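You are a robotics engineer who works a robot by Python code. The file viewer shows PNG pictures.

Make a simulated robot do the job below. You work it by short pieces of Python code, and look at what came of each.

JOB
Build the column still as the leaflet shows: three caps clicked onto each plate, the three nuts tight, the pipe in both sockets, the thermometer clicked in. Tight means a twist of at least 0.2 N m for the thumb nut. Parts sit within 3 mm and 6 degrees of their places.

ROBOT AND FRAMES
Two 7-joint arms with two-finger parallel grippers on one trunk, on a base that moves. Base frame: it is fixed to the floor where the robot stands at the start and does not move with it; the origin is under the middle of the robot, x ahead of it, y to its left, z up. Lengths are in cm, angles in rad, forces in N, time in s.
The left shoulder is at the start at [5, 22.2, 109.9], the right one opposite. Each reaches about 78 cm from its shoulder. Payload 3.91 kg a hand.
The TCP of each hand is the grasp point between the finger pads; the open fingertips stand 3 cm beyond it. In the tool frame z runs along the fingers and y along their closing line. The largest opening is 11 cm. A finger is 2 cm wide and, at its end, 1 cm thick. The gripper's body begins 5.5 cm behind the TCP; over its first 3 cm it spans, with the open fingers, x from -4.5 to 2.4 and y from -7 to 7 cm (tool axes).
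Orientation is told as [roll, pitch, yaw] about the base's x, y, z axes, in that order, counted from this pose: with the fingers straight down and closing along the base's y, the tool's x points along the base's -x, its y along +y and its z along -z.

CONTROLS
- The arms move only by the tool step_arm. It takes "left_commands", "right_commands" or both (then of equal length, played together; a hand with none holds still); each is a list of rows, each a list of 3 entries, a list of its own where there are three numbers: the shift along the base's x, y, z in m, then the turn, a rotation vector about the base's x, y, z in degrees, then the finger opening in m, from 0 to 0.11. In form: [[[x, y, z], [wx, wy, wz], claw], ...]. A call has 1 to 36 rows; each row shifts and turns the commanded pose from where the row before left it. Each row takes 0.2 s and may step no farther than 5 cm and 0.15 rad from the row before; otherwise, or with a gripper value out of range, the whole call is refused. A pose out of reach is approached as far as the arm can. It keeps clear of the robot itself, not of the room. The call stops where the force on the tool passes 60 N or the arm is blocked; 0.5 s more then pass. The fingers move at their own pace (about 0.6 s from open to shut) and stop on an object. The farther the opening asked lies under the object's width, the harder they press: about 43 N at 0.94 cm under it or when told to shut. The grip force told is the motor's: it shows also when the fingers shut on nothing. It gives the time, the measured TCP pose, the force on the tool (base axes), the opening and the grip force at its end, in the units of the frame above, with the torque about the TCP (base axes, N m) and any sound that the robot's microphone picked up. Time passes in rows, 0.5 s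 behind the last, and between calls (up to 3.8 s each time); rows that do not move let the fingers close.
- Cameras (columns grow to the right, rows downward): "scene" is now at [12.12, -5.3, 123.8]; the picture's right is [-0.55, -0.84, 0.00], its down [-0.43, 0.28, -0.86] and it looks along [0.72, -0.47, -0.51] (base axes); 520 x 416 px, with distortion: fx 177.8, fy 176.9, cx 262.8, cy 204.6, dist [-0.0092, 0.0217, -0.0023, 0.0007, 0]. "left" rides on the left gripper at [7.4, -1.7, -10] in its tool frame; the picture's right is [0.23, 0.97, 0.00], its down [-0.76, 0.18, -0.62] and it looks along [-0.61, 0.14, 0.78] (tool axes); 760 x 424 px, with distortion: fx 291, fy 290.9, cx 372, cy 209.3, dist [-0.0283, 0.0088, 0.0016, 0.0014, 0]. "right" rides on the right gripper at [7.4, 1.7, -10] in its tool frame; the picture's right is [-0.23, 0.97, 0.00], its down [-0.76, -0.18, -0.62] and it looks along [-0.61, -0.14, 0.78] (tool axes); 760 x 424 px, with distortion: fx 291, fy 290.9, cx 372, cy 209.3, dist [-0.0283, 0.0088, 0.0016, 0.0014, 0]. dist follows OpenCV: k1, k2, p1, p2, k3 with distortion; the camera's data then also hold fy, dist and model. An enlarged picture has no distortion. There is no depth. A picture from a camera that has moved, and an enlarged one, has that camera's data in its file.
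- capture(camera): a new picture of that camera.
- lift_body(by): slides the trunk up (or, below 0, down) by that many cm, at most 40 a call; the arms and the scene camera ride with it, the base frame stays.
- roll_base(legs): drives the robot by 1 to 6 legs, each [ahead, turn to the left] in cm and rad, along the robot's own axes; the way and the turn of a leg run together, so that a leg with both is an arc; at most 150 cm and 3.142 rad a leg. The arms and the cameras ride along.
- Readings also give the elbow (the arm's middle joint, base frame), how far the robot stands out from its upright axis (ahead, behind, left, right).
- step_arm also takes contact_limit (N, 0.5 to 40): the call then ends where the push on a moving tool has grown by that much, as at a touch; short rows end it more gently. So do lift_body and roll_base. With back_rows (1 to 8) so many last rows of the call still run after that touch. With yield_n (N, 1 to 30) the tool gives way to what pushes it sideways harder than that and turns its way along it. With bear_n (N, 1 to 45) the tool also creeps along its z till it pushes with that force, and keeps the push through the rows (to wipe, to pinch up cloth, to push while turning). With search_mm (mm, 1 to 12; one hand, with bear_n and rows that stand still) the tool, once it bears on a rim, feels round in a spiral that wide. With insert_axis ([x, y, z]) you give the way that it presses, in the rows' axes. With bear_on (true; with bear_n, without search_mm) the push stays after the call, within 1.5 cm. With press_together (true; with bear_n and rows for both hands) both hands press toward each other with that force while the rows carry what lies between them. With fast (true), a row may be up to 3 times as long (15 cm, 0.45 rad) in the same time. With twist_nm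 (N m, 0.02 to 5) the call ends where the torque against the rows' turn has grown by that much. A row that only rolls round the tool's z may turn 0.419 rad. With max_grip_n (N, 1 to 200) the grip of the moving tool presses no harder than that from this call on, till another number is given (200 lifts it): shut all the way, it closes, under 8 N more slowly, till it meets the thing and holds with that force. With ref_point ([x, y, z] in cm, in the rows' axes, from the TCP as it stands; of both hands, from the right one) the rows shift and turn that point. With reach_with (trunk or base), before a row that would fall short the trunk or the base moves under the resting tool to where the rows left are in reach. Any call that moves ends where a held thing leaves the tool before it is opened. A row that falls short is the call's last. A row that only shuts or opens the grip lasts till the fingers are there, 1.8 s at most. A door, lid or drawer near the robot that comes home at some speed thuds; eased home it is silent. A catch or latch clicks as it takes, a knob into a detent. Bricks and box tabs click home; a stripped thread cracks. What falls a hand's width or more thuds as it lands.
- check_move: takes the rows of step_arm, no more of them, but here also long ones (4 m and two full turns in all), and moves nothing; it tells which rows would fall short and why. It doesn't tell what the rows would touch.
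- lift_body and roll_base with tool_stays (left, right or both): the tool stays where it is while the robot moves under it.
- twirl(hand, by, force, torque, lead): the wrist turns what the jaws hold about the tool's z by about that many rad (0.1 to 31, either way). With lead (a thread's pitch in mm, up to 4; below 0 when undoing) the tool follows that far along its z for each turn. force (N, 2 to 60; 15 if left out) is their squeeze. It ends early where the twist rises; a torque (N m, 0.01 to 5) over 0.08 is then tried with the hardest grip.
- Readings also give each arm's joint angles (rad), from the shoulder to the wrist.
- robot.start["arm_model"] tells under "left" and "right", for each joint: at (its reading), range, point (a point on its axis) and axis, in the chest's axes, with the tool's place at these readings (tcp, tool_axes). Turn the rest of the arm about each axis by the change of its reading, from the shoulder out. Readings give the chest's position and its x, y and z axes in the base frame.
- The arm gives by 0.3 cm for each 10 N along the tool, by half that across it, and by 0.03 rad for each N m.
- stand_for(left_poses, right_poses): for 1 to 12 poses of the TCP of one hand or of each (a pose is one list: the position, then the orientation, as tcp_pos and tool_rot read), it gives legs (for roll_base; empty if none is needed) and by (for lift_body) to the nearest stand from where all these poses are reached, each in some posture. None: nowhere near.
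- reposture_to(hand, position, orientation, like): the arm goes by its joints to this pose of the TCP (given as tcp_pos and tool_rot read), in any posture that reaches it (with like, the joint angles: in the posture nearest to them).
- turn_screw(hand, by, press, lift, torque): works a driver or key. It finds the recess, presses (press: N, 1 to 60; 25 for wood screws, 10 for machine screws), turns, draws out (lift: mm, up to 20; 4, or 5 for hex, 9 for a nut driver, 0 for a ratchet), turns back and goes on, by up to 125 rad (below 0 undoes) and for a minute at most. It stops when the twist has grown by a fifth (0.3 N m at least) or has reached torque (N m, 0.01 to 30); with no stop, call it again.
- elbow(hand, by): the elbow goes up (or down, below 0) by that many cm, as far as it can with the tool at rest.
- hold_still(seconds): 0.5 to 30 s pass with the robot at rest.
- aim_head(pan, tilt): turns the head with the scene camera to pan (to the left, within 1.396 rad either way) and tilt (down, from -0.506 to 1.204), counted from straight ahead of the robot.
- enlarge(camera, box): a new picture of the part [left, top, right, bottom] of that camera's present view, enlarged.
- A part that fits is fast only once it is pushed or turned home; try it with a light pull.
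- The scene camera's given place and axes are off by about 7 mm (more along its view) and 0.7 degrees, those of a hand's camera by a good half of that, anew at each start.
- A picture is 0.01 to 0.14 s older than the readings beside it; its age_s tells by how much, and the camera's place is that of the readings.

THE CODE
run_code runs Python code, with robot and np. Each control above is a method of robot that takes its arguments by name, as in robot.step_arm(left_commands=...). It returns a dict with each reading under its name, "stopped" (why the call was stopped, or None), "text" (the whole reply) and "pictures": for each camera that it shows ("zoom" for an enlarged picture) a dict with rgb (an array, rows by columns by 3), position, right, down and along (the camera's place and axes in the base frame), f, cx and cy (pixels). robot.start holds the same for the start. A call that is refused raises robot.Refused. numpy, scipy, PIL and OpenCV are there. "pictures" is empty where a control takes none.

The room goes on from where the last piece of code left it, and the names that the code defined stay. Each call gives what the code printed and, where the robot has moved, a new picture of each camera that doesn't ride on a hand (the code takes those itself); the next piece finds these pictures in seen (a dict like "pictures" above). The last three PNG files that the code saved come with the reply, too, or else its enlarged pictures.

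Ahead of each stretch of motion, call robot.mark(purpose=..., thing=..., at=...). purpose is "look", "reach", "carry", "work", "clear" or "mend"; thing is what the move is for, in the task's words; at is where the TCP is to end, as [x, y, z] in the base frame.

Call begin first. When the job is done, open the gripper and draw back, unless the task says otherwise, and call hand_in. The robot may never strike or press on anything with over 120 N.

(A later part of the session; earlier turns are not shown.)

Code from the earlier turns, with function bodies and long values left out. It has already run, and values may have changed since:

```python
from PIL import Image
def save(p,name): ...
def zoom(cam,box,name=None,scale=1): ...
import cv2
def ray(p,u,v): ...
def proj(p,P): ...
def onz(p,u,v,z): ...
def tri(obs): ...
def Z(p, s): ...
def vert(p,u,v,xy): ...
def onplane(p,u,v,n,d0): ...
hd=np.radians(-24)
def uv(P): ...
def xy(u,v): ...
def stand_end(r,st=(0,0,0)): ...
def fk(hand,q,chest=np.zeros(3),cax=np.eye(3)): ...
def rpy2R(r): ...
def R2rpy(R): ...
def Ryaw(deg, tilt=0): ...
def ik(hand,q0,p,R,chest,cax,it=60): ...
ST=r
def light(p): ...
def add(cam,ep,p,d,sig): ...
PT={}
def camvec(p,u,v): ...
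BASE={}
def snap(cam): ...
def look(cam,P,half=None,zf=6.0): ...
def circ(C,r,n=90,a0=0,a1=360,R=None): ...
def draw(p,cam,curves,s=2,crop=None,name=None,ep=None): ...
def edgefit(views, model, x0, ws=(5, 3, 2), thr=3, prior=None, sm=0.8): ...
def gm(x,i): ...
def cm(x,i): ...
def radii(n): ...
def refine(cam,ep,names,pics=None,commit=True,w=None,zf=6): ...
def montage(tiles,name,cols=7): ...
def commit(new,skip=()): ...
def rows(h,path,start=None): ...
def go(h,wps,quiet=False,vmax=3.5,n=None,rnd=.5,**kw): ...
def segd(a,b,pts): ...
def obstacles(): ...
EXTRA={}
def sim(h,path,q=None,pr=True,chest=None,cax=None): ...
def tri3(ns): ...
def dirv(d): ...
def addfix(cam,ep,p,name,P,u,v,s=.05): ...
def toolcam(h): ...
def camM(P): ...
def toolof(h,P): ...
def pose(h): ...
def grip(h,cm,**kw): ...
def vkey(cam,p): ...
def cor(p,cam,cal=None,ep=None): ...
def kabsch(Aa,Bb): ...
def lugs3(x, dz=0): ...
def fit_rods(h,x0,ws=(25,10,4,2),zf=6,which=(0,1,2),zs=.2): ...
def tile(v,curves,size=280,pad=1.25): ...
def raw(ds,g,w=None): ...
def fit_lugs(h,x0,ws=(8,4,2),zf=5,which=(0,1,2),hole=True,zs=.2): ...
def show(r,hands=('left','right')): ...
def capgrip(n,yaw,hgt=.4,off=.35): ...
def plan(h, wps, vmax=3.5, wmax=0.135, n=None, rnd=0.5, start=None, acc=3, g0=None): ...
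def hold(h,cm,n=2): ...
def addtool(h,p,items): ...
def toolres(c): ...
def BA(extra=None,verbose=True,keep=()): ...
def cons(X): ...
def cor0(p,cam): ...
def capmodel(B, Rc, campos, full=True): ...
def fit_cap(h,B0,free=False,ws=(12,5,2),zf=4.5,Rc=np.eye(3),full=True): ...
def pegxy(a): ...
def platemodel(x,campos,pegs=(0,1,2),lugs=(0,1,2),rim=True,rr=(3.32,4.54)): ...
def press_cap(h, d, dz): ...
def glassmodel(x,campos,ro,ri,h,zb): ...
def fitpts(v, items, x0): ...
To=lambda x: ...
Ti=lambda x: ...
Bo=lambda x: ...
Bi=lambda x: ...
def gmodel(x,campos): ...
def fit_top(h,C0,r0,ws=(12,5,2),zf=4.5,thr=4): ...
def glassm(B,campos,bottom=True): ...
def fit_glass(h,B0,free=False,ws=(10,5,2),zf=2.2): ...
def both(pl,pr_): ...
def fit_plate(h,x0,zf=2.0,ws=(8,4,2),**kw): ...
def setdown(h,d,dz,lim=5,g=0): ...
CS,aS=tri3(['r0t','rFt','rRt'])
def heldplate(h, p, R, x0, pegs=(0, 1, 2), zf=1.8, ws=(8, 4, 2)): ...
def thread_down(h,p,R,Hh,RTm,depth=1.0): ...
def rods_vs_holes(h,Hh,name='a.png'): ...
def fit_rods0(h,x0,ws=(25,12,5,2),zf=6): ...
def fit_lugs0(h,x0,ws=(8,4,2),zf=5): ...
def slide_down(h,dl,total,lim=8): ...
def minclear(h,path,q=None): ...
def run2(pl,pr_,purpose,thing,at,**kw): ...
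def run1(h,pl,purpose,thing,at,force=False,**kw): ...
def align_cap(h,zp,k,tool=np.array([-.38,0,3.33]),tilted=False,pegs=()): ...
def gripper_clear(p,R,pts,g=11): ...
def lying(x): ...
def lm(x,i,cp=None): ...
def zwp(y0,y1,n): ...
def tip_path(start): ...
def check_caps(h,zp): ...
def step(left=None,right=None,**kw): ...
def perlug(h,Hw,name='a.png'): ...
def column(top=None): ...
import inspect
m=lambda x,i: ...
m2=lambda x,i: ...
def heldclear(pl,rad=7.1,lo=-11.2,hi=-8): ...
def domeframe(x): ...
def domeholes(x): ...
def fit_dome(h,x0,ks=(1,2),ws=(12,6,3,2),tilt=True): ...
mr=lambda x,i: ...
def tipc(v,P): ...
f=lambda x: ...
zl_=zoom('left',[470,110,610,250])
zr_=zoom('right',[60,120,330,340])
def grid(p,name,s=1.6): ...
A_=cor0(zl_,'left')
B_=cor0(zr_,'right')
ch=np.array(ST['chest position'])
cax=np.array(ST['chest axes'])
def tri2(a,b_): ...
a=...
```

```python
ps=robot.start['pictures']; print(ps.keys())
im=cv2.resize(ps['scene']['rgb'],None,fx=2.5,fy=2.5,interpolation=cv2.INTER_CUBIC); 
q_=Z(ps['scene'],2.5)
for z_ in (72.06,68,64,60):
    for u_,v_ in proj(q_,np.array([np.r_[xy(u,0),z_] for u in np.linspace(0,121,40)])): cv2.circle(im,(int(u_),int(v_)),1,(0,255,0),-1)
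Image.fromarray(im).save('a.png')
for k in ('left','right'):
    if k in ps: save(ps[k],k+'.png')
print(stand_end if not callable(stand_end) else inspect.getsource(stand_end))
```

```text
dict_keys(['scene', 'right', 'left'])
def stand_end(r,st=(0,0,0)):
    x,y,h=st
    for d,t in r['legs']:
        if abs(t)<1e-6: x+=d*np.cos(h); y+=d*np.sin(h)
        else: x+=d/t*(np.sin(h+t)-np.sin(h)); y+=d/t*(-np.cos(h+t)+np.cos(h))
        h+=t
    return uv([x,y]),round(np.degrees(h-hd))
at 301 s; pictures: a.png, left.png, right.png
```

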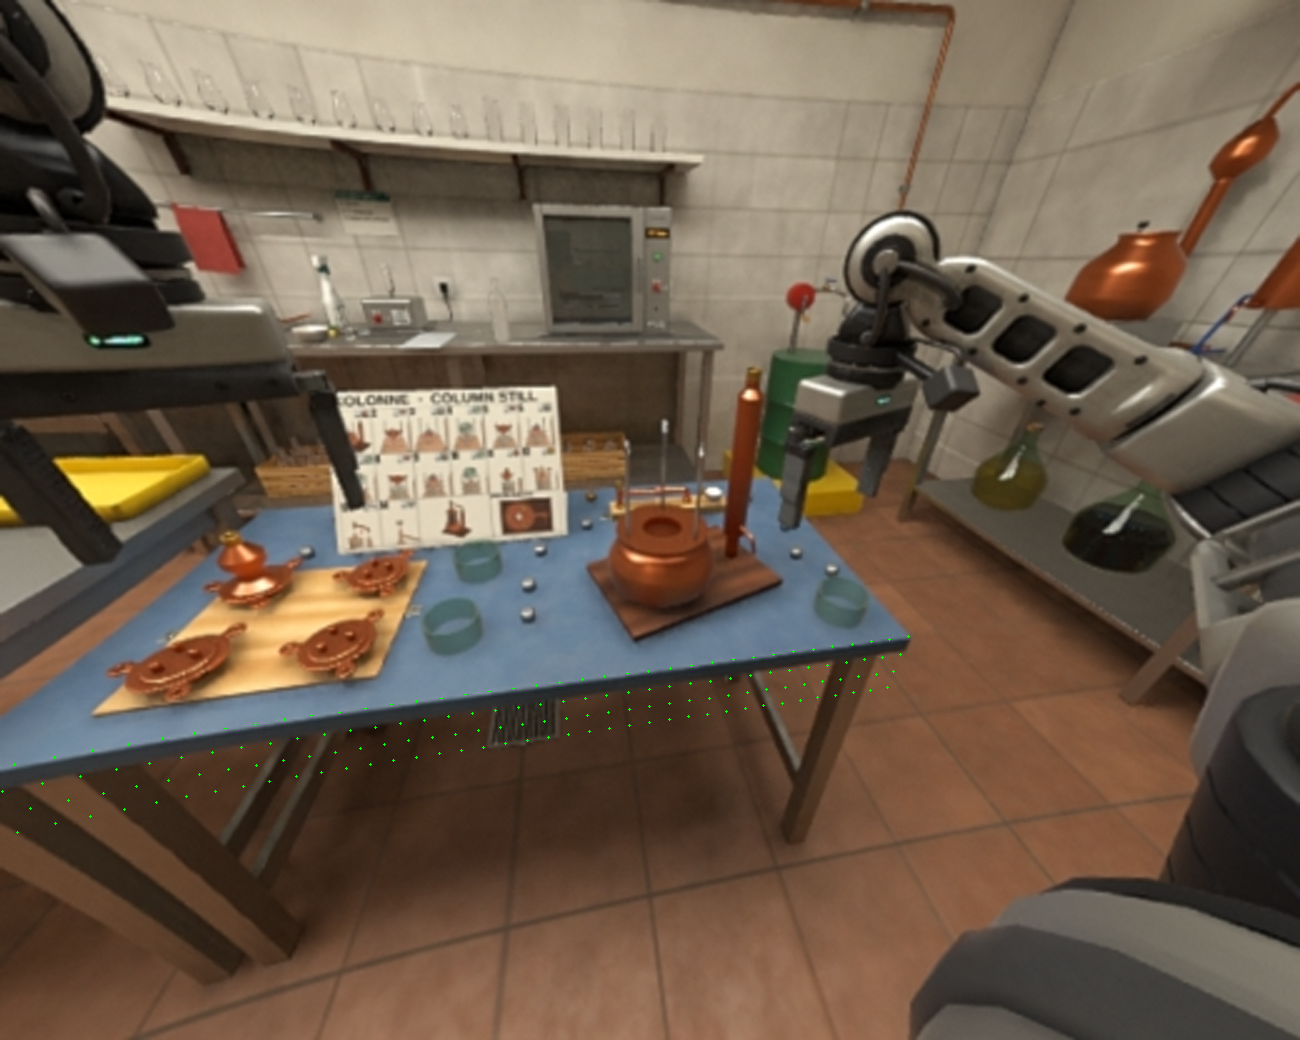

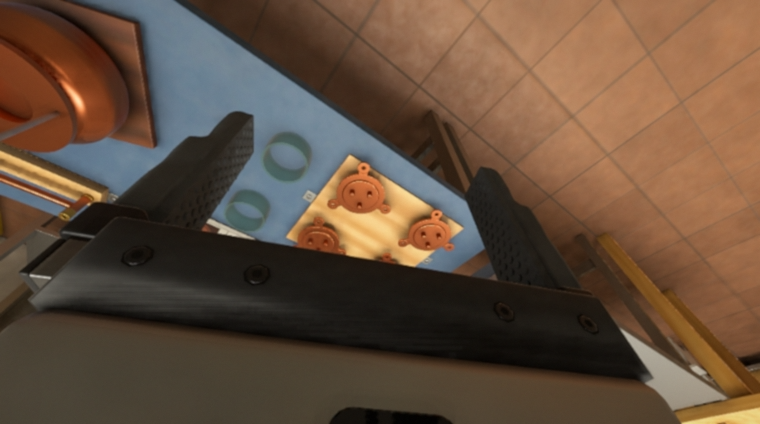

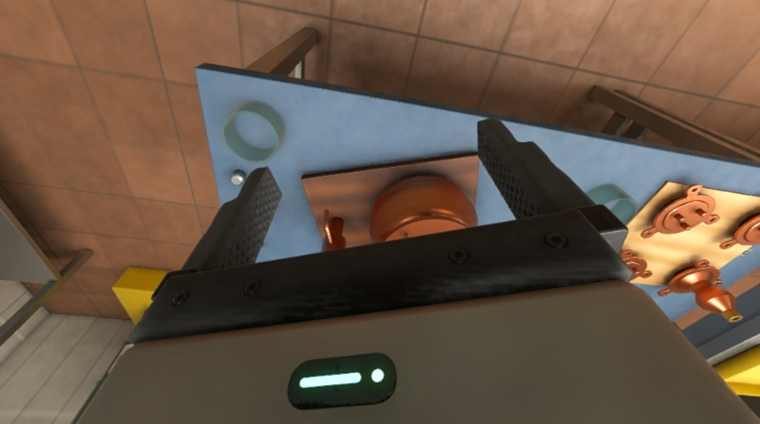

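```python
for nme,a,b_ in [('plate in low',(186,72),(705,56)),('stripe in low',(236,107),(708,97)),('stripe in top',(322,192),(698,175)),('stripe out top',(412,100),(773,170))]:
    print(nme,tri2(a,b_))
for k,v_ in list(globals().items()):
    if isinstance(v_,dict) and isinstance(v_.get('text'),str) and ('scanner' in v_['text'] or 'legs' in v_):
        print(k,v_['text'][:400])
print(robot.start['text'][:3000])
```

```text
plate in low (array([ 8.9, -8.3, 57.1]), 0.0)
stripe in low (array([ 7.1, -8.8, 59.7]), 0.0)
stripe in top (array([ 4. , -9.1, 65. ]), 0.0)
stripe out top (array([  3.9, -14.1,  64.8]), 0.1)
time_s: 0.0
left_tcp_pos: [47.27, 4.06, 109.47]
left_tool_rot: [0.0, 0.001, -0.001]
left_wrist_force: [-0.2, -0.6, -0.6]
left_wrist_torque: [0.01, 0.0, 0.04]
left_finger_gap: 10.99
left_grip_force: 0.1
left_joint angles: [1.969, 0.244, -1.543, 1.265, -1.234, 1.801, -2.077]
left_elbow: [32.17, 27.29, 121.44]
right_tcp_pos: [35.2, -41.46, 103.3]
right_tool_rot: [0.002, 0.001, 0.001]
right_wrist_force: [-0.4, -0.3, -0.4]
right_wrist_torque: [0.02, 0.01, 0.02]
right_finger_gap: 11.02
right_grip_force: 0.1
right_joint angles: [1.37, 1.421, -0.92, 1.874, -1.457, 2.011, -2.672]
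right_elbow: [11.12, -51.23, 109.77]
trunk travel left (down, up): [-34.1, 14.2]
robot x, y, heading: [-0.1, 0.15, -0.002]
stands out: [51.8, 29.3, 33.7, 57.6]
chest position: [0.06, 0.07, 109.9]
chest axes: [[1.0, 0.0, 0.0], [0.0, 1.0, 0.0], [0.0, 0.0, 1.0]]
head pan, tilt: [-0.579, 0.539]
at 301 s; pictures: none, as the robot has not moved
```

```python
st=tuple(ST['robot x, y, heading'])
def P6(P,R_): return [float(x) for x in P]+[float(x) for x in R2rpy(R_)]
n1=np.r_[PT['nut1'][:2],75.3]; n2=np.r_[PT['nut2'][:2],75.3]; n3=np.r_[xy(104,51),75.3]
rod=lambda k,z=102.3:np.r_[PT[k+'t'][:2],z]
tests={'L nut3':dict(left_poses=[P6(n3,Ryaw(30))]),
'L nut3+r0':dict(left_poses=[P6(n3,Ryaw(30)),P6(rod('r0'),Ryaw(85))]),
'R nut2':dict(right_poses=[P6(n2,Ryaw(160))]),
'R nut2+rR':dict(right_poses=[P6(n2,Ryaw(160)),P6(rod('rR'),Ryaw(205))]),
'L nut1':dict(left_poses=[P6(n1,Ryaw(66))]),
'both':dict(left_poses=[P6(n1,Ryaw(66))],right_poses=[P6(n2,Ryaw(160))]),
}
for k,a in tests.items():
    try:
        r_=robot.stand_for(**a); print(k,r_.get('legs'),r_.get('by'),stand_end(r_,st) if r_.get('legs') is not None else None, r_['text'][:300].replace('\n',' | '))
    except Exception as ex: print(k,ex)
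```

```text
L nut3 [[90.0, 0.0]] 0.0 (array([50.531, 72.324]), 1) legs: [[90.0, 0.0]] | by: 0.0
L nut3+r0 [[0.0, 0.077], [97.79, 0.0], [0.0, 1.494]] 0.0 (array([58.149, 79.726]), 91) legs: [[0.0, 0.077], [97.79, 0.0], [0.0, 1.494]] | by: 0.0
R nut2 [[0.0, -0.785], [10.61, 0.0], [0.0, 1.047]] -30.0 (array([ 41.97 , -10.068]), 16) legs: [[0.0, -0.785], [10.61, 0.0], [0.0, 1.047]] | by: -30.0
R nut2+rR [[0.0, 1.047]] -30.0 (array([ 49.372, -17.669]), 61) legs: [[0.0, 1.047]] | by: -30.0
L nut1 [[0.0, -1.571], [7.5, 0.0], [0.0, 0.524]] -30.0 (array([ 41.872, -17.574]), -59) legs: [[0.0, -1.571], [7.5, 0.0], [0.0, 0.524]] | by: -30.0
both [[90.0, 0.0]] 0.0 (array([50.531, 72.324]), 1) legs: [[90.0, 0.0]] | by: 0.0
at 301 s; pictures: scene
```

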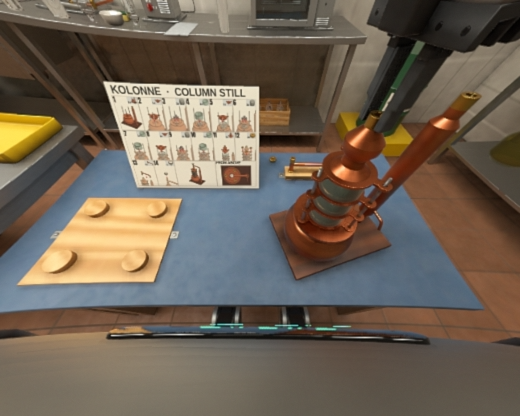

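```python
for h,u,v_,z in [('left',60,44,76),('left',72,43,76),('left',72,45,76),('left',72,48,76),('left',72,52,76),('left',72,44,90),('left',72,48,95),('left',72,52,100),('right',28,45,90),('right',28,48,95),('right',28,52,100),('right',20,46,100),('left',110,30,95),('left',120,25,100),('left',30,40,100)]:
    a={h+'_poses':[P6(np.r_[xy(u,v_),z],Ryaw(66 if h=='left' else 170))]}
    r_=robot.stand_for(**a); print(h,u,v_,z,r_.get('legs'),r_.get('by'),stand_end(r_,st) if r_.get('legs') is not None else None)
am=robot.start['arm_model']
for h in ('left','right'):
    print(h,[j['range'] for j in (am[h]['joints'] if 'joints' in am[h] else am[h])])
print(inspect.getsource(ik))
```

```text
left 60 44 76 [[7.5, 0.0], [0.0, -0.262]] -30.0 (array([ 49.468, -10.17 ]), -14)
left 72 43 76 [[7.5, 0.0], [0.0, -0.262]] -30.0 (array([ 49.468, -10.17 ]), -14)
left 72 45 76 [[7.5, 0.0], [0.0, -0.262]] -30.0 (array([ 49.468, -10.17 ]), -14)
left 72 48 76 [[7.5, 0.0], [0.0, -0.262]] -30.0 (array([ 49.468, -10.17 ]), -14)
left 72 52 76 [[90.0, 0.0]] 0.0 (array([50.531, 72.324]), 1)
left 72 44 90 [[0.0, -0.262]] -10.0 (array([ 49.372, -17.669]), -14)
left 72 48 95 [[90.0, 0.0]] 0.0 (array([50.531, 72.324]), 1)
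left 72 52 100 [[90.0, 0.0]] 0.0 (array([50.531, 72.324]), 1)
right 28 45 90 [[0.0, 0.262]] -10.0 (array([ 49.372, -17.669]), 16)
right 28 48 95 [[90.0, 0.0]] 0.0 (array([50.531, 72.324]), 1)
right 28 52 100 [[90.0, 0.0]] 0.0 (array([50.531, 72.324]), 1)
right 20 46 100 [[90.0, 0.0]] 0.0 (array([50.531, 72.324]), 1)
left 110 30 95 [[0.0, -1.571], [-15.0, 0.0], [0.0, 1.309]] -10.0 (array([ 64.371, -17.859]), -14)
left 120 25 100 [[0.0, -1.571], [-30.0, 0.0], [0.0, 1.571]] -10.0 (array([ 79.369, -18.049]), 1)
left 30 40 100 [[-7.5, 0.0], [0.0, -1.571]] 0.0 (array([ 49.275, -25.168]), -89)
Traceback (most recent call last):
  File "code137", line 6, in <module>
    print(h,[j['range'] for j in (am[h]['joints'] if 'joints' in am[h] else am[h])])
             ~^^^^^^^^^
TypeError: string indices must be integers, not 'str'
at 301 s; pictures: scene
```

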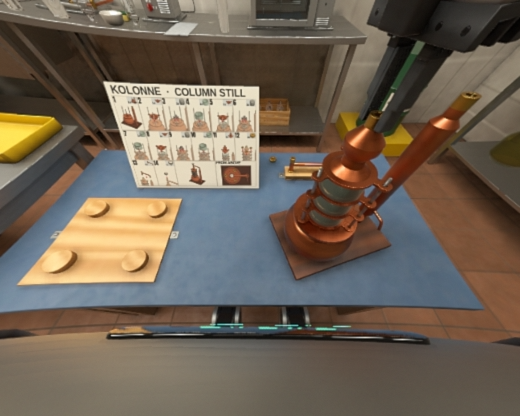

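```python
for h,u,v_,z in [('left',62,47,85),('left',62,49,85),('left',60,51,85),('left',55,52,85),('left',50,54,85),('right',36,49,85),('right',40,51,85),('right',45,53,85),('left',104,51,85),('left',95,51,82)]:
    a={h+'_poses':[P6(np.r_[xy(u,v_),z],Ryaw(66 if h=='left' else 170))]}
    r_=robot.stand_for(**a); print(h,u,v_,z,r_.get('legs'),r_.get('by'),stand_end(r_,st) if r_.get('legs') is not None else None)
print(am['left'].keys())
for h in ('left','right'): print(h,am[h].get('range'))
```

```text
left 62 47 85 [[0.0, -1.047]] -30.0 (array([ 49.372, -17.669]), -59)
left 62 49 85 [[90.0, 0.0]] 0.0 (array([50.531, 72.324]), 1)
left 60 51 85 [[90.0, 0.0]] 0.0 (array([50.531, 72.324]), 1)
left 55 52 85 [[90.0, 0.0]] 0.0 (array([50.531, 72.324]), 1)
left 50 54 85 [[90.0, 0.0]] 0.0 (array([50.531, 72.324]), 1)
right 36 49 85 [[90.0, 0.0]] 0.0 (array([50.531, 72.324]), 1)
right 40 51 85 [[90.0, 0.0]] 0.0 (array([50.531, 72.324]), 1)
right 45 53 85 [[0.0, 0.084], [90.31, 0.0], [0.0, -0.084]] 0.0 (array([58.107, 72.218]), 1)
left 104 51 85 [[90.0, 0.0]] 0.0 (array([50.531, 72.324]), 1)
left 95 51 82 [[90.0, 0.0]] 0.0 (array([50.531, 72.324]), 1)
dict_keys(['at', 'range', 'point', 'axis', 'slides', 'tcp', 'tool_axes'])
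left [[-1.15192, 2.96706], [-0.40143, 2.56563], [-2.56563, 2.56563], [0.03491, 2.51327], [-2.86234, 2.86234], [-2.00713, 2.00713], [-3.00197, 3.00197]]
right [[-1.15192, 2.96706], [-0.40143, 2.56563], [-2.56563, 2.56563], [0.03491, 2.51327], [-2.86234, 2.86234], [-2.00713, 2.00713], [-3.00197, 3.00197]]
at 301 s; pictures: scene
```

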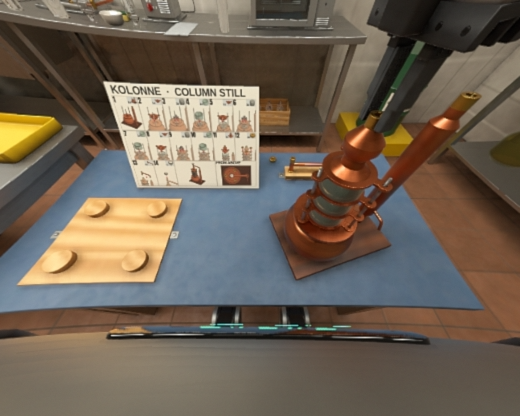

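```python
zf_=zoom('left',[260,110,500,280]); grid(zf_,'a.png')
zs_=zoom('scene',[320,0,520,160]); grid(zs_,'b.png',s=2.2)
print(zs_['rgb'].shape)
```

```text
(417, 520, 3)
at 301 s; pictures: a.png, b.png
```

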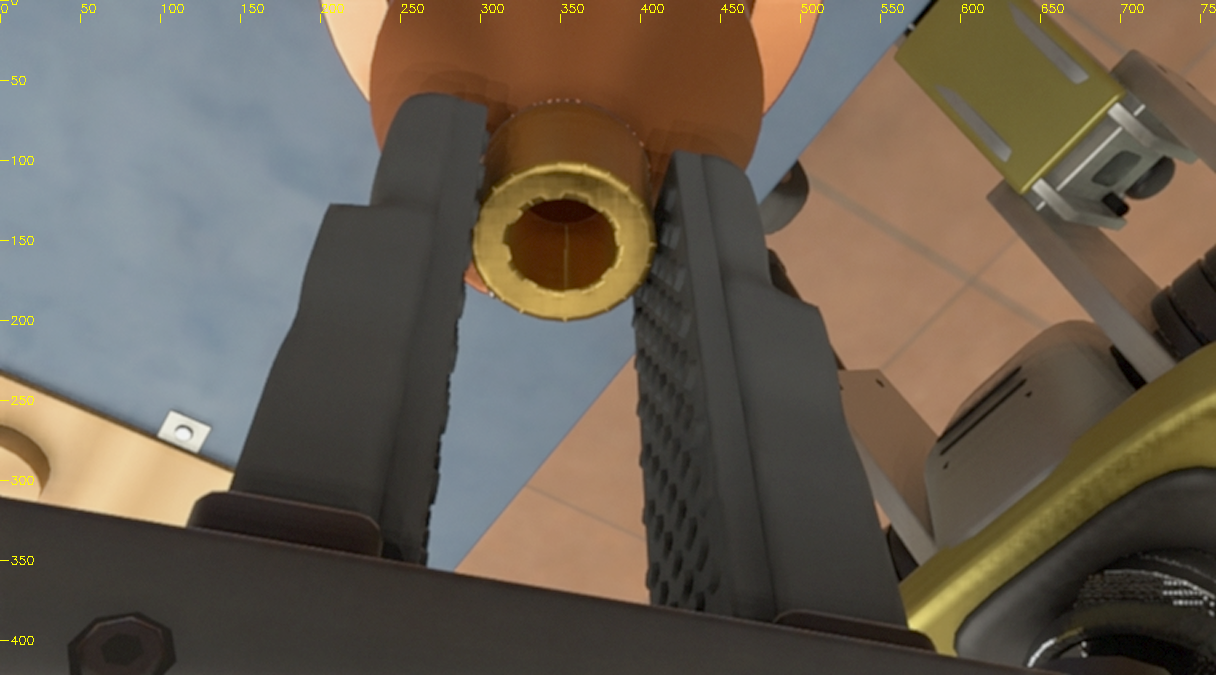

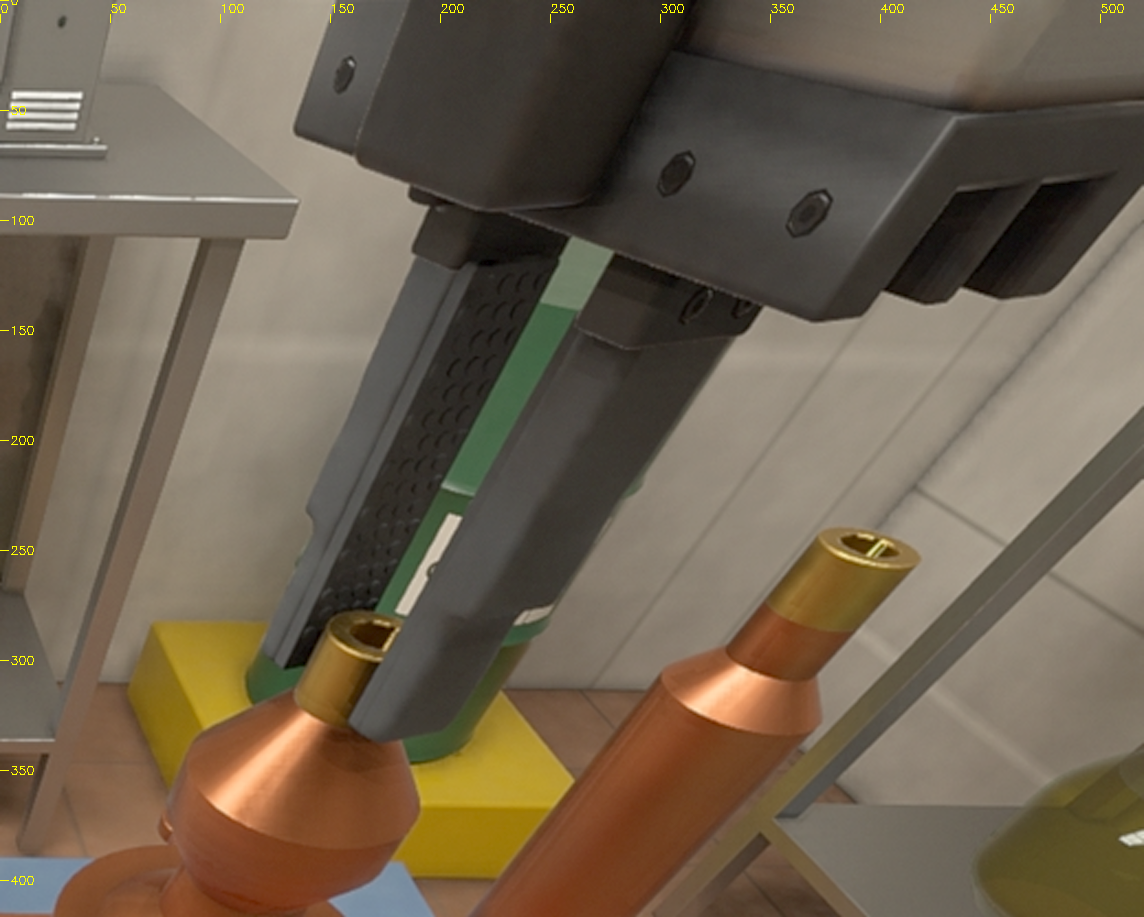

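```python
p,R=toolof('left',BASE['left']); A_=cor0(zf_,'left')
for px in [(440,93),(402,110),(372,203),(330,205),(298,325),(232,490),(487,105),(460,290),(425,560),(190,525),(675,152),(742,172),(773,285),(820,308),(905,622)]:
    o,d=ray(A_,px[0]/1.6,px[1]/1.6); o_=(o-p)@R; d_=d@R; t=(1-o_[0])/d_[0]; print(px,(o_+t*d_).round(2))
S_=zoom('scene',[320,70,440,166]); 
cv_=[circ(np.r_[CS[:2],98.78+z_],r_,80) for z_,r_ in [(4.3,2.9),(5.8,2.9),(7.7,1.08),(9.2,1.08),(0,4.56)]]
draw(S_,'scene',cv_,s=2,name='a.png');
```

```text
(440, 93) [ 1.   -1.76  2.93]
(402, 110) [ 1.   -2.13  2.27]
(372, 203) [ 1.   -2.17  0.14]
(330, 205) [ 1.   -2.55 -0.06]
(298, 325) [ 1.   -2.48 -2.05]
(232, 490) [ 1.   -2.55 -4.08]
(487, 105) [ 1.   -1.18  2.89]
(460, 290) [ 1.   -1.17 -1.05]
(425, 560) [ 1.   -1.13 -4.43]
(190, 525) [ 1.   -2.74 -4.47]
(675, 152) [1.   1.16 2.79]
(742, 172) [1.   2.01 2.66]
(773, 285) [1.   2.08 0.21]
(820, 308) [ 1.    2.56 -0.05]
(905, 622) [ 1.    2.55 -4.24]
at 301 s; pictures: a.png
```

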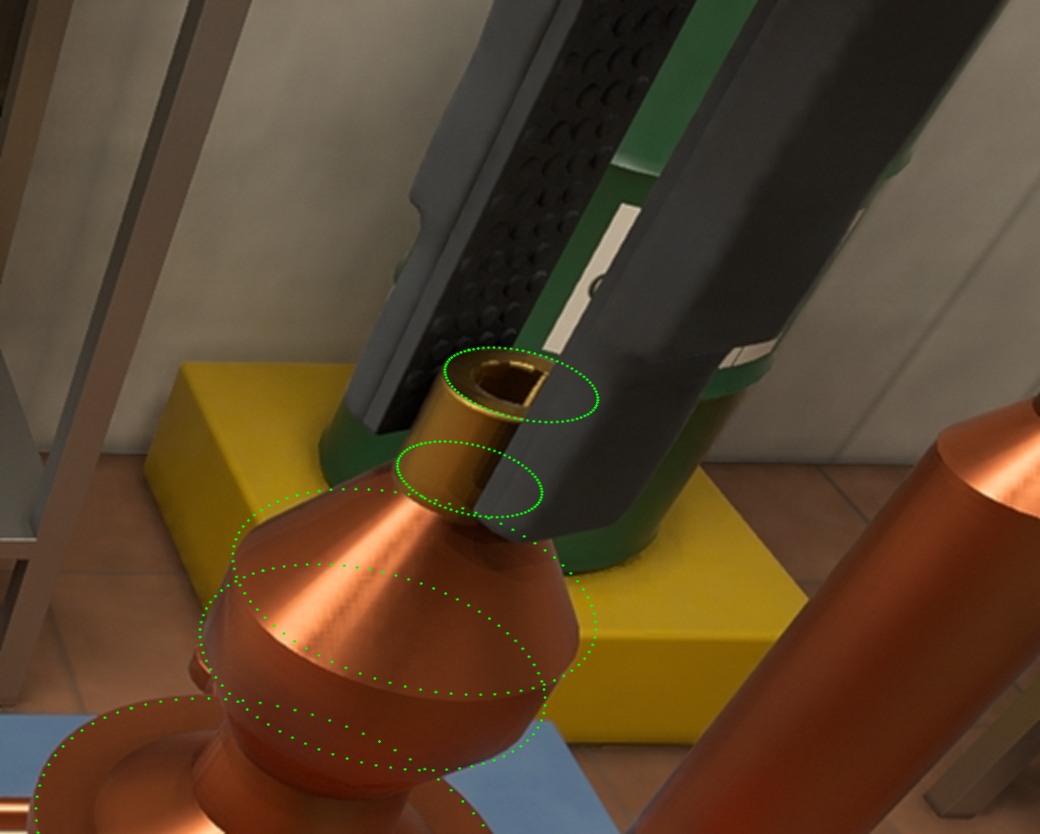

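```python
v=cor0(BASE['left'],'left')
save(BASE['left'],'a.png')
for px in [(600,132),(700,62),(560,165)]: print('floor line',uv(onz(v,px[0],px[1],0)))
def rob(x_,y_,z_,st=None):
    st=ST['robot x, y, heading'] if st is None else st
    c_,s_=np.cos(st[2]),np.sin(st[2]); return np.array([st[0]+c_*x_-s_*y_,st[1]+s_*x_+c_*y_,z_])
prof=[(0,4.56),(1,3.3),(2.5,1.8),(4.3,2.8),(5.8,2.8),(6.8,1.9),(7.7,1.08),(8.5,1.08),(9.2,1.08)]
EXTRA['dome']=(np.vstack([circ(np.r_[CS[:2],98.78+z_],r_,36) for z_,r_ in prof]+[circ(np.r_[PT[k+'t'][:2],z_],1.1,12) for k in ('r0','rF','rR') for z_ in (98.8,94.2,89.6,85)]+[circ(np.r_[CS[:2],z_],4.56,36) for z_ in (94,90,86)]),0.0)
p,R=pose('left')
tk=rob(18,44,107)
wps=[(p,R,3.8,1),(p+[0,0,3],R,3.8,1.5),(rob(36,8,112),Ryaw(125),3.9,3.8),(tk,Ryaw(185),4.0,3.8)]
pl=plan('left',wps[1:],g0=3.8); q=sim('left',pl)
print(robot.check_move(left_commands=rows('left',pl))['text'])
def drive(legs,st=None):
    x,y,h=ST['robot x, y, heading'] if st is None else st; out=[]
    for d,t in legs:
        n=int(max(abs(d)/2,abs(t)/.08))+1
        for i in range(n):
            x+=d/n*np.cos(h+t/n/2); y+=d/n*np.sin(h+t/n/2); h+=t/n; out.append((x,y,h))
    return out
def drivecheck(legs,qs=None,dz=0):
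    O=obstacles(); tr=drive(legs); best={}
    for i,(x,y,h) in enumerate(tr):
        ch=np.array([x,y,ST['chest position'][2]+dz]); cax=[[np.cos(h),np.sin(h),0],[-np.sin(h),np.cos(h),0],[0,0,1]]
        for hd_ in ('left','right'):
            q=ST[hd_+'_joint angles'] if not qs or hd_ not in qs else qs[hd_]
            t,Rt,P,A=fk(hd_,q,ch,cax); cam=t+Rt@np.array([8.2,-1.9 if hd_=='left' else 1.9,-11.1])
            for k,(pts,r0) in O.items():
                d=dict(sh=np.linalg.norm(pts-P[1],axis=1).min()-8,upper=segd(P[1],P[3],pts)-5.5,fore=segd(P[3],P[5],pts)-4.5,wrist=segd(P[5],P[6],pts)-4.5,cam=np.linalg.norm(pts-cam,axis=1).min()-2.4); d.update(gripper_clear(t,Rt,pts,5))
                for kk,v_ in d.items():
                    if v_-r0<best.get((hd_,k,kk),(99,))[0]: best[(hd_,k,kk)]=(round(float(v_-r0),1),i)
    U=np.array([uv(t_[:2]) for t_ in tr]); H=np.degrees(np.array([t_[2] for t_ in tr])-hd)
    hip=[max(u_[1]+a*np.cos(np.radians(h_))+b_*abs(np.sin(np.radians(h_))) for a,b_ in [(3,17.7),(-18,17.7)]) for u_,h_ in zip(U,H)]
    print('end',U[-1].round(1),H[-1].round(1),'hip v max',round(max(hip),1),'leg dist',np.round([np.linalg.norm(U-np.array(l_),axis=1).min() for l_ in [(5.5,3),(115,2)]],1),'n',len(tr),{k:v_ for k,v_ in best.items() if v_[0]<6})
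    return tr[-1]
print(np.degrees(hd))
drivecheck([(-11,-np.radians(85)),(-22,0)],{'left':q},-9)
```

```text
floor line [ 18.955 -91.517]
floor line [-17.979 -95.8  ]
floor line [ 38.992 -91.663]
left rows 22 ikerr 0.2218 qend [ 1.385  2.089 -0.809  2.216 -1.107  1.976  0.758] elbow [ 48.079  36.237 113.829] 
  qmin [ 1.363 -0.223 -1.99   1.164 -1.107  1.619  0.175] qmax [ 2.737  2.089 -0.747  2.303 -0.892  1.987  1.12 ] 
  close: {('dome', 'fing'): (0.8, 0)}
left hand would fall short: row 18, 19, 20, 21, 22 (row 18: joint 1, 6 at its end (1 is at the shoulder); short by 3.7 cm and 0.087 rad; another posture of the arm reaches the last pose; with reach_with the robot looks for a place from which the rows are in reach)
-24.000000000000004
end [ 77.9 -27.3] -84.3 hip v max -7.1 leg dist [48.8 47.3] n 31 {('left', 'rods', 'body'): (2.9, 19), ('left', 'rods', 'fing'): (1.1, 18), ('left', 'rods', 'bump'): (4.5, 18), ('left', 'dome', 'wrist'): (3.4, 18), ('left', 'dome', 'cam'): (5.8, 18), ('left', 'dome', 'body'): (0.0, 18), ('left', 'dome', 'fing'): (0.0, 18), ('left', 'dome', 'ring'): (3.4, 18), ('left', 'dome', 'bump'): (3.8, 18)}
at 301 s; pictures: scene, a.png
```

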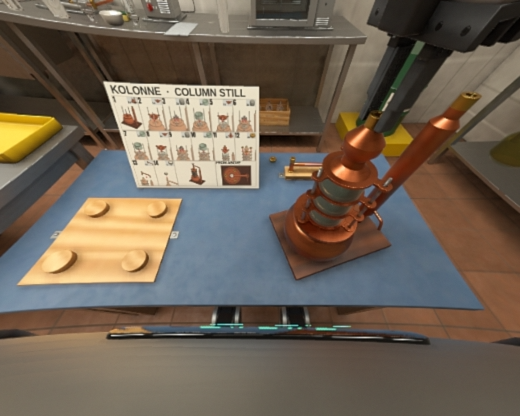

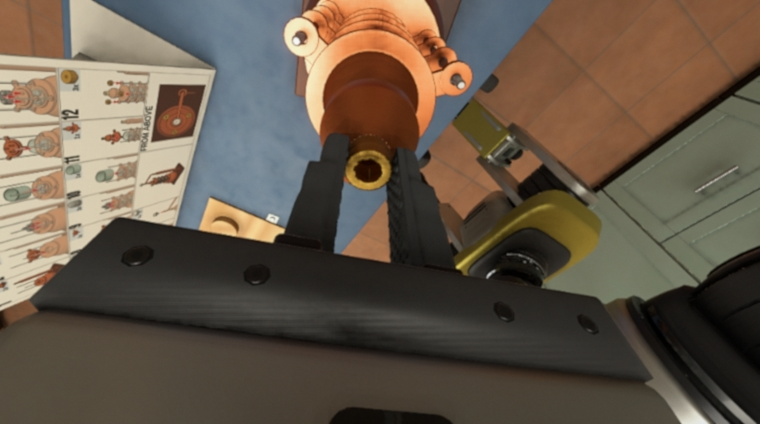

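```python
p,R=pose('left')
for tkx,tky,tkz in [(10,55,104),(14,56,104),(8,52,102),(18,50,102)]:
    tk=rob(tkx,tky,tkz)
    wps=[(p+[0,0,3],R,3.8,1.5),(rob(42,10,111),Ryaw(125),3.9,3.8),(rob(34,42,106),Ryaw(160),4,3.8),(tk,Ryaw(185),4.0,3.8)]
    pl=plan('left',wps,g0=3.8); q=sim('left',pl)
    print(robot.check_move(left_commands=rows('left',pl))['text'][:200])
    drivecheck([(-4,-np.radians(45)),(-5,-np.radians(45)),(-30,0)],{'left':q},-9)
```

```text
left rows 28 ikerr 0.1423 qend [ 1.557  2.351 -1.106  1.985 -1.367  1.981  0.177] elbow [ 40.311  35.081 111.158] 
  qmin [ 1.466 -0.223 -1.995  1.162 -1.373  1.624  0.173] qmax [ 2.511  2.351 -0.972  2.049 -0.932  1.987  0.622] 
  close: {('dome', 'fing'): (0.8, 0)}
left hand would fall short: row 20, 21, 22, 23, 24, 25, 26, 27, 28 (row 20: joint 6 at its end (1 is at the shoulder); short by 0.8 cm and 0.017 rad; another posture of the arm reaches the last pose; 
end [ 85.3 -23.6] -89.3 hip v max -5.1 leg dist [48.7 39.2] n 36 {}
left rows 27 ikerr 0.134 qend [ 1.508  2.221 -1.099  1.913 -1.383  1.952  0.235] elbow [ 44.115  35.983 111.937] 
  qmin [ 1.459 -0.223 -1.985  1.162 -1.388  1.624  0.173] qmax [ 2.48   2.221 -0.984  1.983 -0.932  1.987  0.622] 
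  close: {('dome', 'fing'): (0.8, 0)}
left hand would fall short: row 20, 21, 22, 23, 24, 25, 26, 27 (row 20: joint 1, 6 at its end (1 is at the shoulder); short by 1.0 cm and 0.017 rad; another posture of the arm reaches the last pose; w
end [ 85.3 -23.6] -89.3 hip v max -5.1 leg dist [48.7 39.2] n 36 {('left', 'dome', 'body'): (5.6, 19)}
left rows 28 ikerr 0.1145 qend [ 1.652  2.457 -1.166  2.14  -1.369  1.987  0.211] elbow [ 37.396  33.987 108.986] 
  qmin [ 1.543 -0.223 -1.985  1.162 -1.369  1.624  0.173] qmax [ 2.471  2.457 -1.049  2.165 -0.932  1.987  0.622] 
  close: {('dome', 'fing'): (0.8, 0)}
left hand would fall short: row 20, 21, 22, 23, 24, 25, 26, 27, 28 (row 20: joint 1, 6 at its end (1 is at the shoulder); short by 0.9 cm and 0.017 rad; another posture of the arm reaches the last pos
end [ 85.3 -23.6] -89.3 hip v max -5.1 leg dist [48.7 39.2] n 36 {}
left rows 26 ikerr 0.1069 qend [ 1.657  2.113 -1.206  2.113 -1.374  1.968  0.529] elbow [ 47.306  36.438 109.502] 
  qmin [ 1.642 -0.223 -2.011  1.162 -1.385  1.624  0.173] qmax [ 2.496  2.113 -1.171  2.113 -0.932  1.987  0.623] 
  close: {('dome', 'fing'): (0.8, 0)}
left hand would fall short: row 21, 22, 23, 24, 25, 26 (row 21: joint 6 at its end (1 is at the shoulder); short by 2.8 cm and 0.07 rad; another posture of the arm reaches the last pose; with reach_wi
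end [ 85.3 -23.6] -89.3 hip v max -5.1 leg dist [48.7 39.2] n 36 {('left', 'rods', 'wrist'): (3.6, 19), ('left', 'rods', 'body'): (-0.3, 19), ('left', 'rods', 'fing'): (1.1, 19), ('left', 'rods', 'ring'): (3.3, 19), ('left', 'rods', 'bump'): (3.6, 19), ('left', 'pot', 'fing'): (5.5, 19), ('left', 'dome', 'fore'): (5.6, 19), ('left', 'dome', 'wrist'): (3.3, 19), ('left', 'dome', 'body'): (0.0, 19), ('left', 'dome', 'fing'): (0.4, 19), ('left', 'dome', 'ring'): (3.9, 19), ('left', 'dome', 'bump'): (2.8, 19)}
at 301 s; pictures: scene
```

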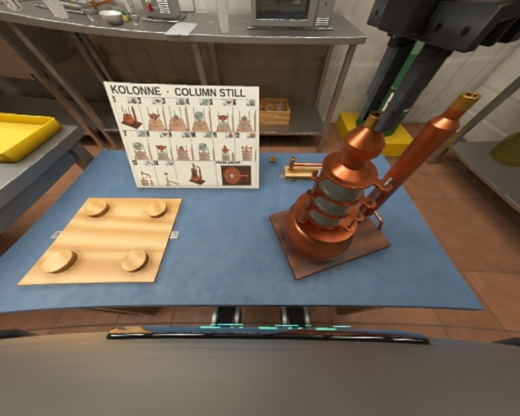

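```python
for tkx,tky,tkz in [(10,55,99),(10,56,97)]:
    tk=rob(tkx,tky,tkz)
    wps=[(p+[0,0,3],R,3.8,1.5),(rob(43,8,109),Ryaw(120),3.9,3.8),(rob(38,44,100),Ryaw(160),4,4.2),(tk,Ryaw(190),4.0,4.2)]
    pl=plan('left',wps,g0=3.8); q=sim('left',pl)
    print(robot.check_move(left_commands=rows('left',pl))['text'][:200])
    drivecheck([(-4,-np.radians(45)),(-5,-np.radians(45)),(-30,0)],{'left':q},-9)
```

```text
left rows 28 ikerr 0.0085 qend [ 1.782  2.368 -1.327  2.049 -1.526  1.987  0.257] elbow [ 40.257  34.844 106.272] 
  qmin [ 1.782 -0.223 -2.075  1.161 -1.528  1.602  0.173] qmax [ 2.399  2.368 -1.327  2.08  -0.939  1.987  0.548] 
  close: {('dome', 'fing'): (0.8, 0)}
every row is in reach
end [ 85.3 -23.6] -89.3 hip v max -5.1 leg dist [48.7 39.2] n 36 {}
left rows 28 ikerr 0.0043 qend [ 1.868  2.372 -1.417  2.026 -1.61   1.987  0.215] elbow [ 40.601  34.648 104.425] 
  qmin [ 1.868 -0.223 -2.076  1.161 -1.61   1.603  0.173] qmax [ 2.393  2.372 -1.417  2.064 -0.939  1.987  0.548] 
  close: {('dome', 'fing'): (0.8, 0)}
every row is in reach
end [ 85.3 -23.6] -89.3 hip v max -5.1 leg dist [48.7 39.2] n 36 {('left', 'leaf', 'fing'): (4.3, 35)}
at 301 s; pictures: scene
```

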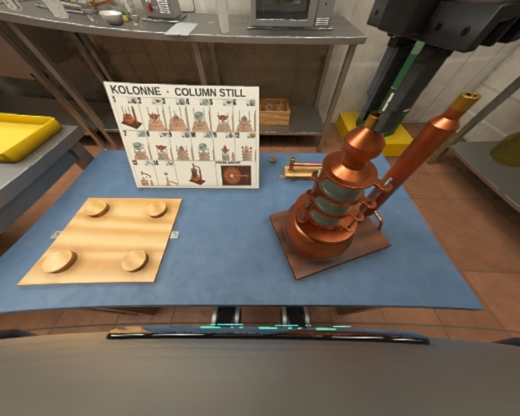

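```python
tk=rob(10,54.5,99)
wps=[(p+[0,0,3],R,3.8,1.5),(rob(43,8,109),Ryaw(120),3.9,3.8),(rob(38,44,100),Ryaw(160),4,4.2),(tk,Ryaw(190),4.0,4.2)]
pl=[(p,R,.038)]+plan('left',wps,g0=3.8)
r=run1('left',pl,'clear','dome',tk,force=True)
save(look('scene',np.r_[CS[:2],100],zf=3),'a.png')
```

```text
left 29 {('dome', 'fing'): (0.8, 0)} q [ 1.781  2.375 -1.325  2.069 -1.518  1.987  0.272] elbow [ 40.073  34.781 106.257]
every row is in reach
left tcp [66.05, 34.13, 98.85] rot [  -0.06   -0.34 -169.82] F [-0.3, -0.2, -0.3] T [-0.03, 0.0, -0.01] gap 3.89 gf 0.0 
   q [1.597, 2.426, -1.307, 2.086, -1.447, 1.829, 0.264] elbow [38.42, 34.31, 110.6]
['time_s: 307.9'] chest z 110.34
at 308 s; pictures: scene, a.png
```

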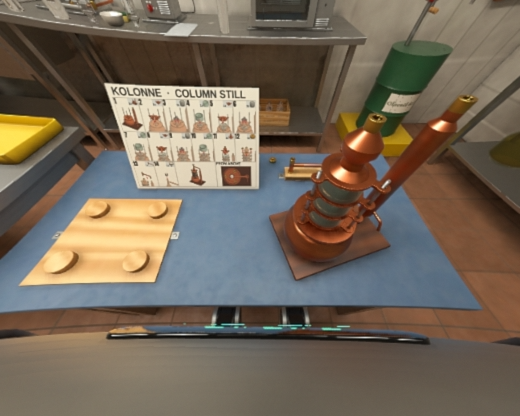

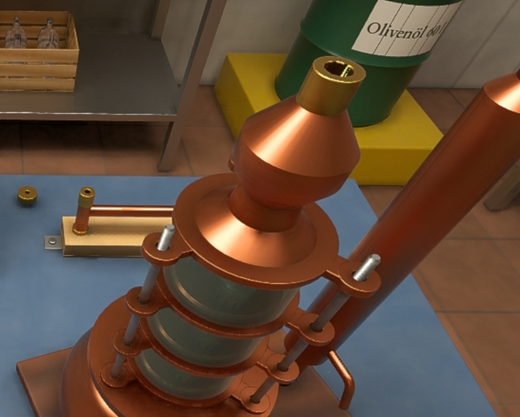

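```python
def upd(r):
    ST.update({k:v_ for k,v_ in r.items() if k!='pictures'})
    for c_ in ('left','right','scene'): snap(c_)
    return r
robot.mark(purpose='reach',thing='thumb nut',at=[float(x) for x in np.r_[xy(104,51),75.3]])
r=upd(robot.lift_body(by=-9)); show(r); print(r['robot x, y, heading'],r['stands out'])
save(BASE['left'],'a.png'); save(BASE['right'],'b.png')
```

```text
left tcp [66.25, 33.87, 89.88] rot [  -0.06   -0.34 -169.82] F [0.0, 0.0, -0.5] T [0.02, 0.01, 0.01] gap 3.89 gf 0.1 
   q [1.609, 2.423, -1.318, 2.089, -1.456, 1.831, 0.265] elbow [38.46, 34.22, 101.23]
right tcp [43.03, -59.23, 94.82] rot [  0.11  -0.29 165.24] F [0.1, 0.1, 1.1] T [0.01, 0.02, 0.01] gap 4.04 gf 0.0 
   q [1.868, 1.731, -1.353, 2.196, -1.292, 2.012, 0.368] elbow [17.08, -60.17, 101.4]
['time_s: 309.6'] chest z 101.71
[35.72, -11.92, -0.406] [35.7, 29.3, 62.0, 58.0]
at 310 s; pictures: scene, a.png, b.png
```

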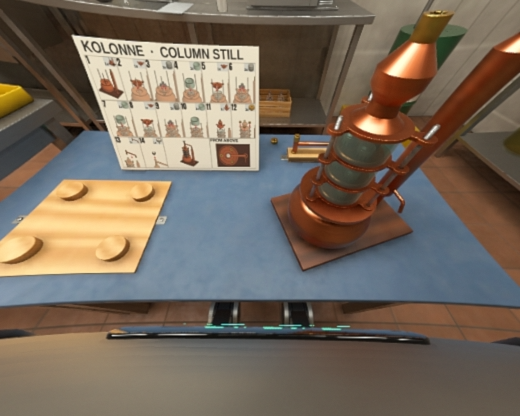

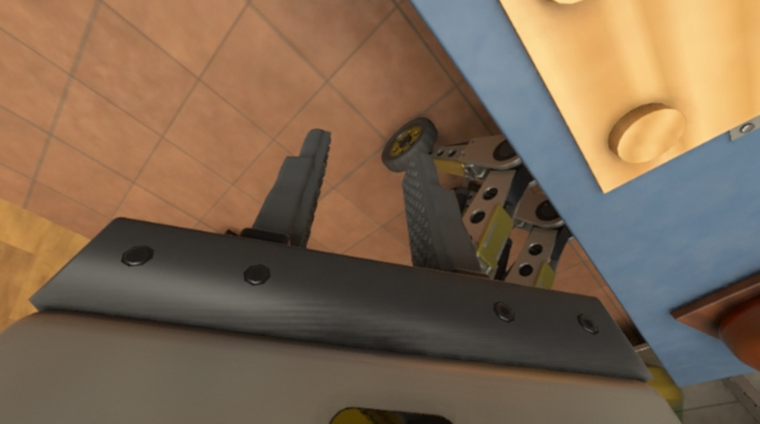

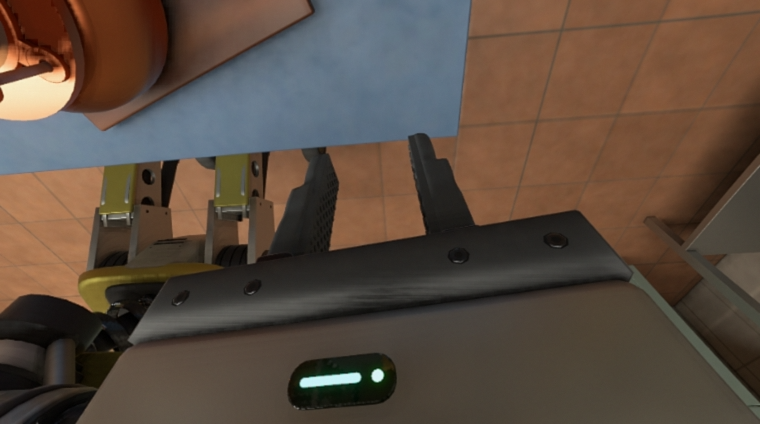

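```python
robot.mark(purpose='look',thing='aisle beside the table',at=[float(x) for x in ST['left_tcp_pos']])
r=upd(robot.aim_head(pan=-1.39,tilt=0.45))
v=BASE['scene']
cv_=[np.array([np.r_[xy(u,vv),z_] for u in np.linspace(-80,60,50)]) for vv,z_ in [(-91.6,0),(-87,90)]]
cv_=[c_[(c_-np.array(v['position']))@np.array(v['along'])>25] for c_ in cv_]
draw(v,'scene',cv_,s=2.5,name='a.png'); print(v['position'],v['along'])
```

```text
[ 37.4  -22.92 116.49] [-0.205 -0.877 -0.434]
at 312 s; pictures: scene, a.png
```

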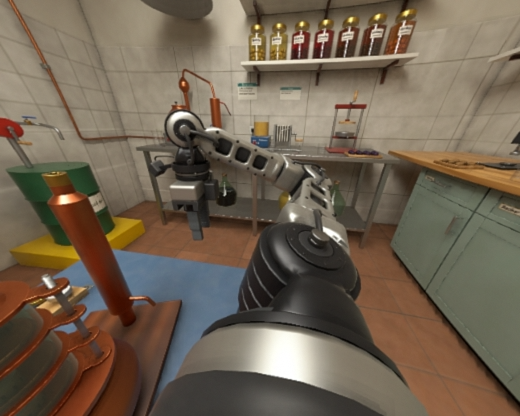

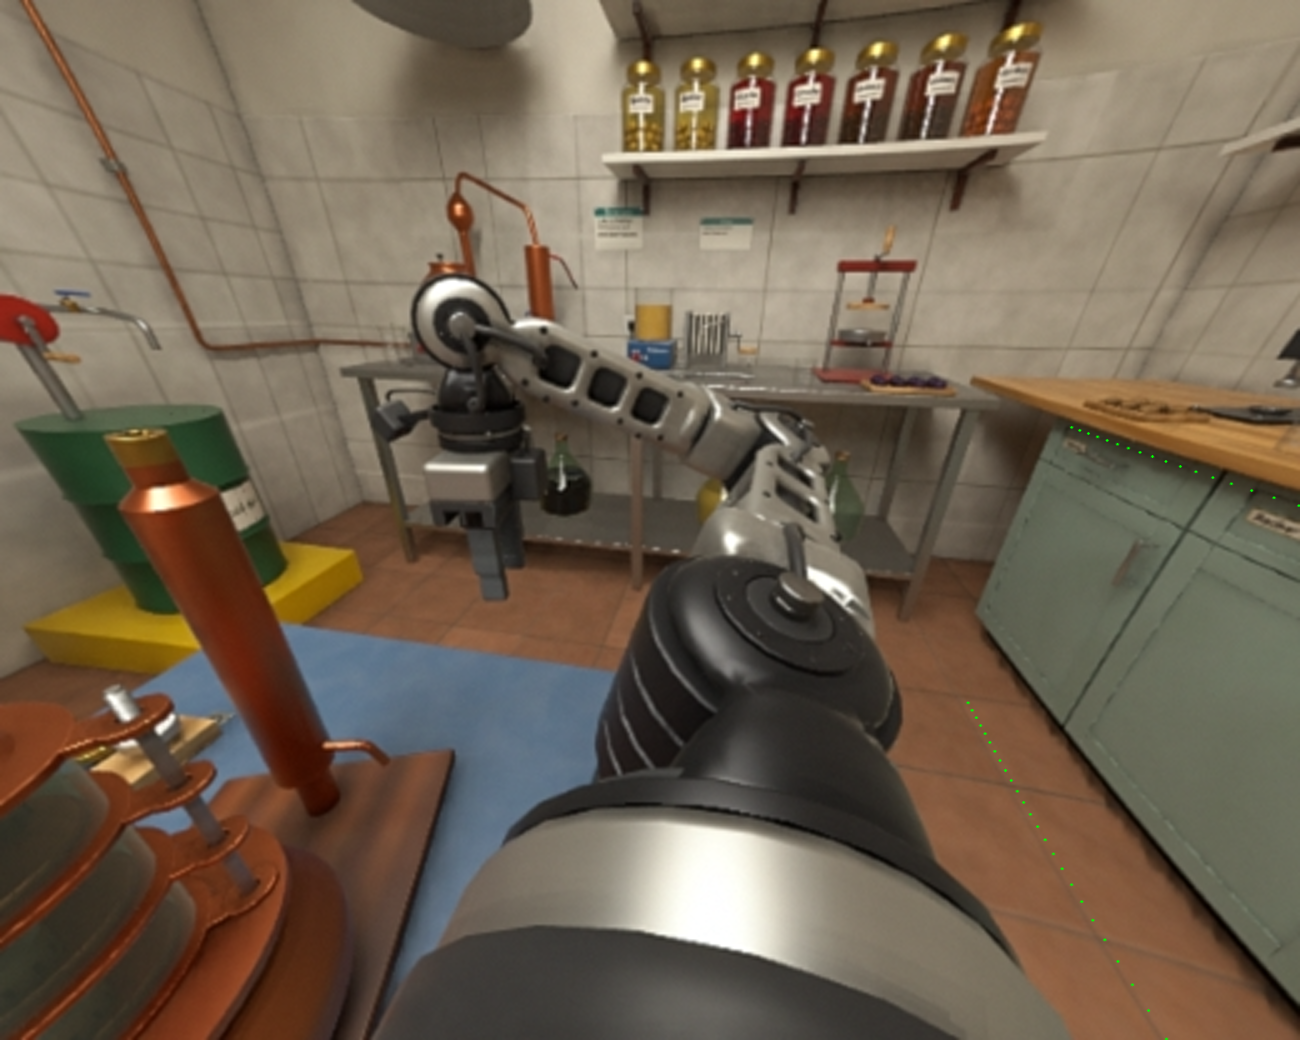

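```python
for px in [(1070,735),(980,625),(1290,1000)]: print('floor',uv(onz(v,px[0]/2.5,px[1]/2.5,0)))
for z_ in (86,90,94,98):
    print(z_,[uv(onz(v,px[0]/2.5,px[1]/2.5,z_)).round(0) for px in [(975,382),(1300,465)]])
drivecheck([(-4,-np.radians(45)),(-5,-np.radians(45)),(-30,0)])
```

```text
floor [ -71.048 -112.978]
floor [-119.413 -110.147]
floor [ -21.684 -113.188]
86 [array([-162., -101.]), array([ -63., -113.])]
90 [array([-135.,  -89.]), array([ -50., -100.])]
94 [array([-109.,  -78.]), array([-36., -87.])]
98 [array([-82., -66.]), array([-23., -73.])]
end [ 85.3 -23.6] -89.3 hip v max -5.1 leg dist [48.7 39.2] n 36 {}
at 312 s; pictures: none, as the robot has not moved
```

```python
r=upd(robot.aim_head(pan=1.15,tilt=0.7))
v=BASE['scene']
cv_=[circ(np.r_[xy(85.3,-23.6),0],29.3,80),circ(np.r_[xy(104,51),73],1.3,12)]
cv_=[c_[(c_-np.array(v['position']))@np.array(v['along'])>15] for c_ in cv_]
draw(v,'scene',cv_,s=2.5,name='a.png'); print(uv(v['position']),v['position'][2])
```

```text
[58.11  -9.869] 114.1
at 314 s; pictures: scene, a.png
```

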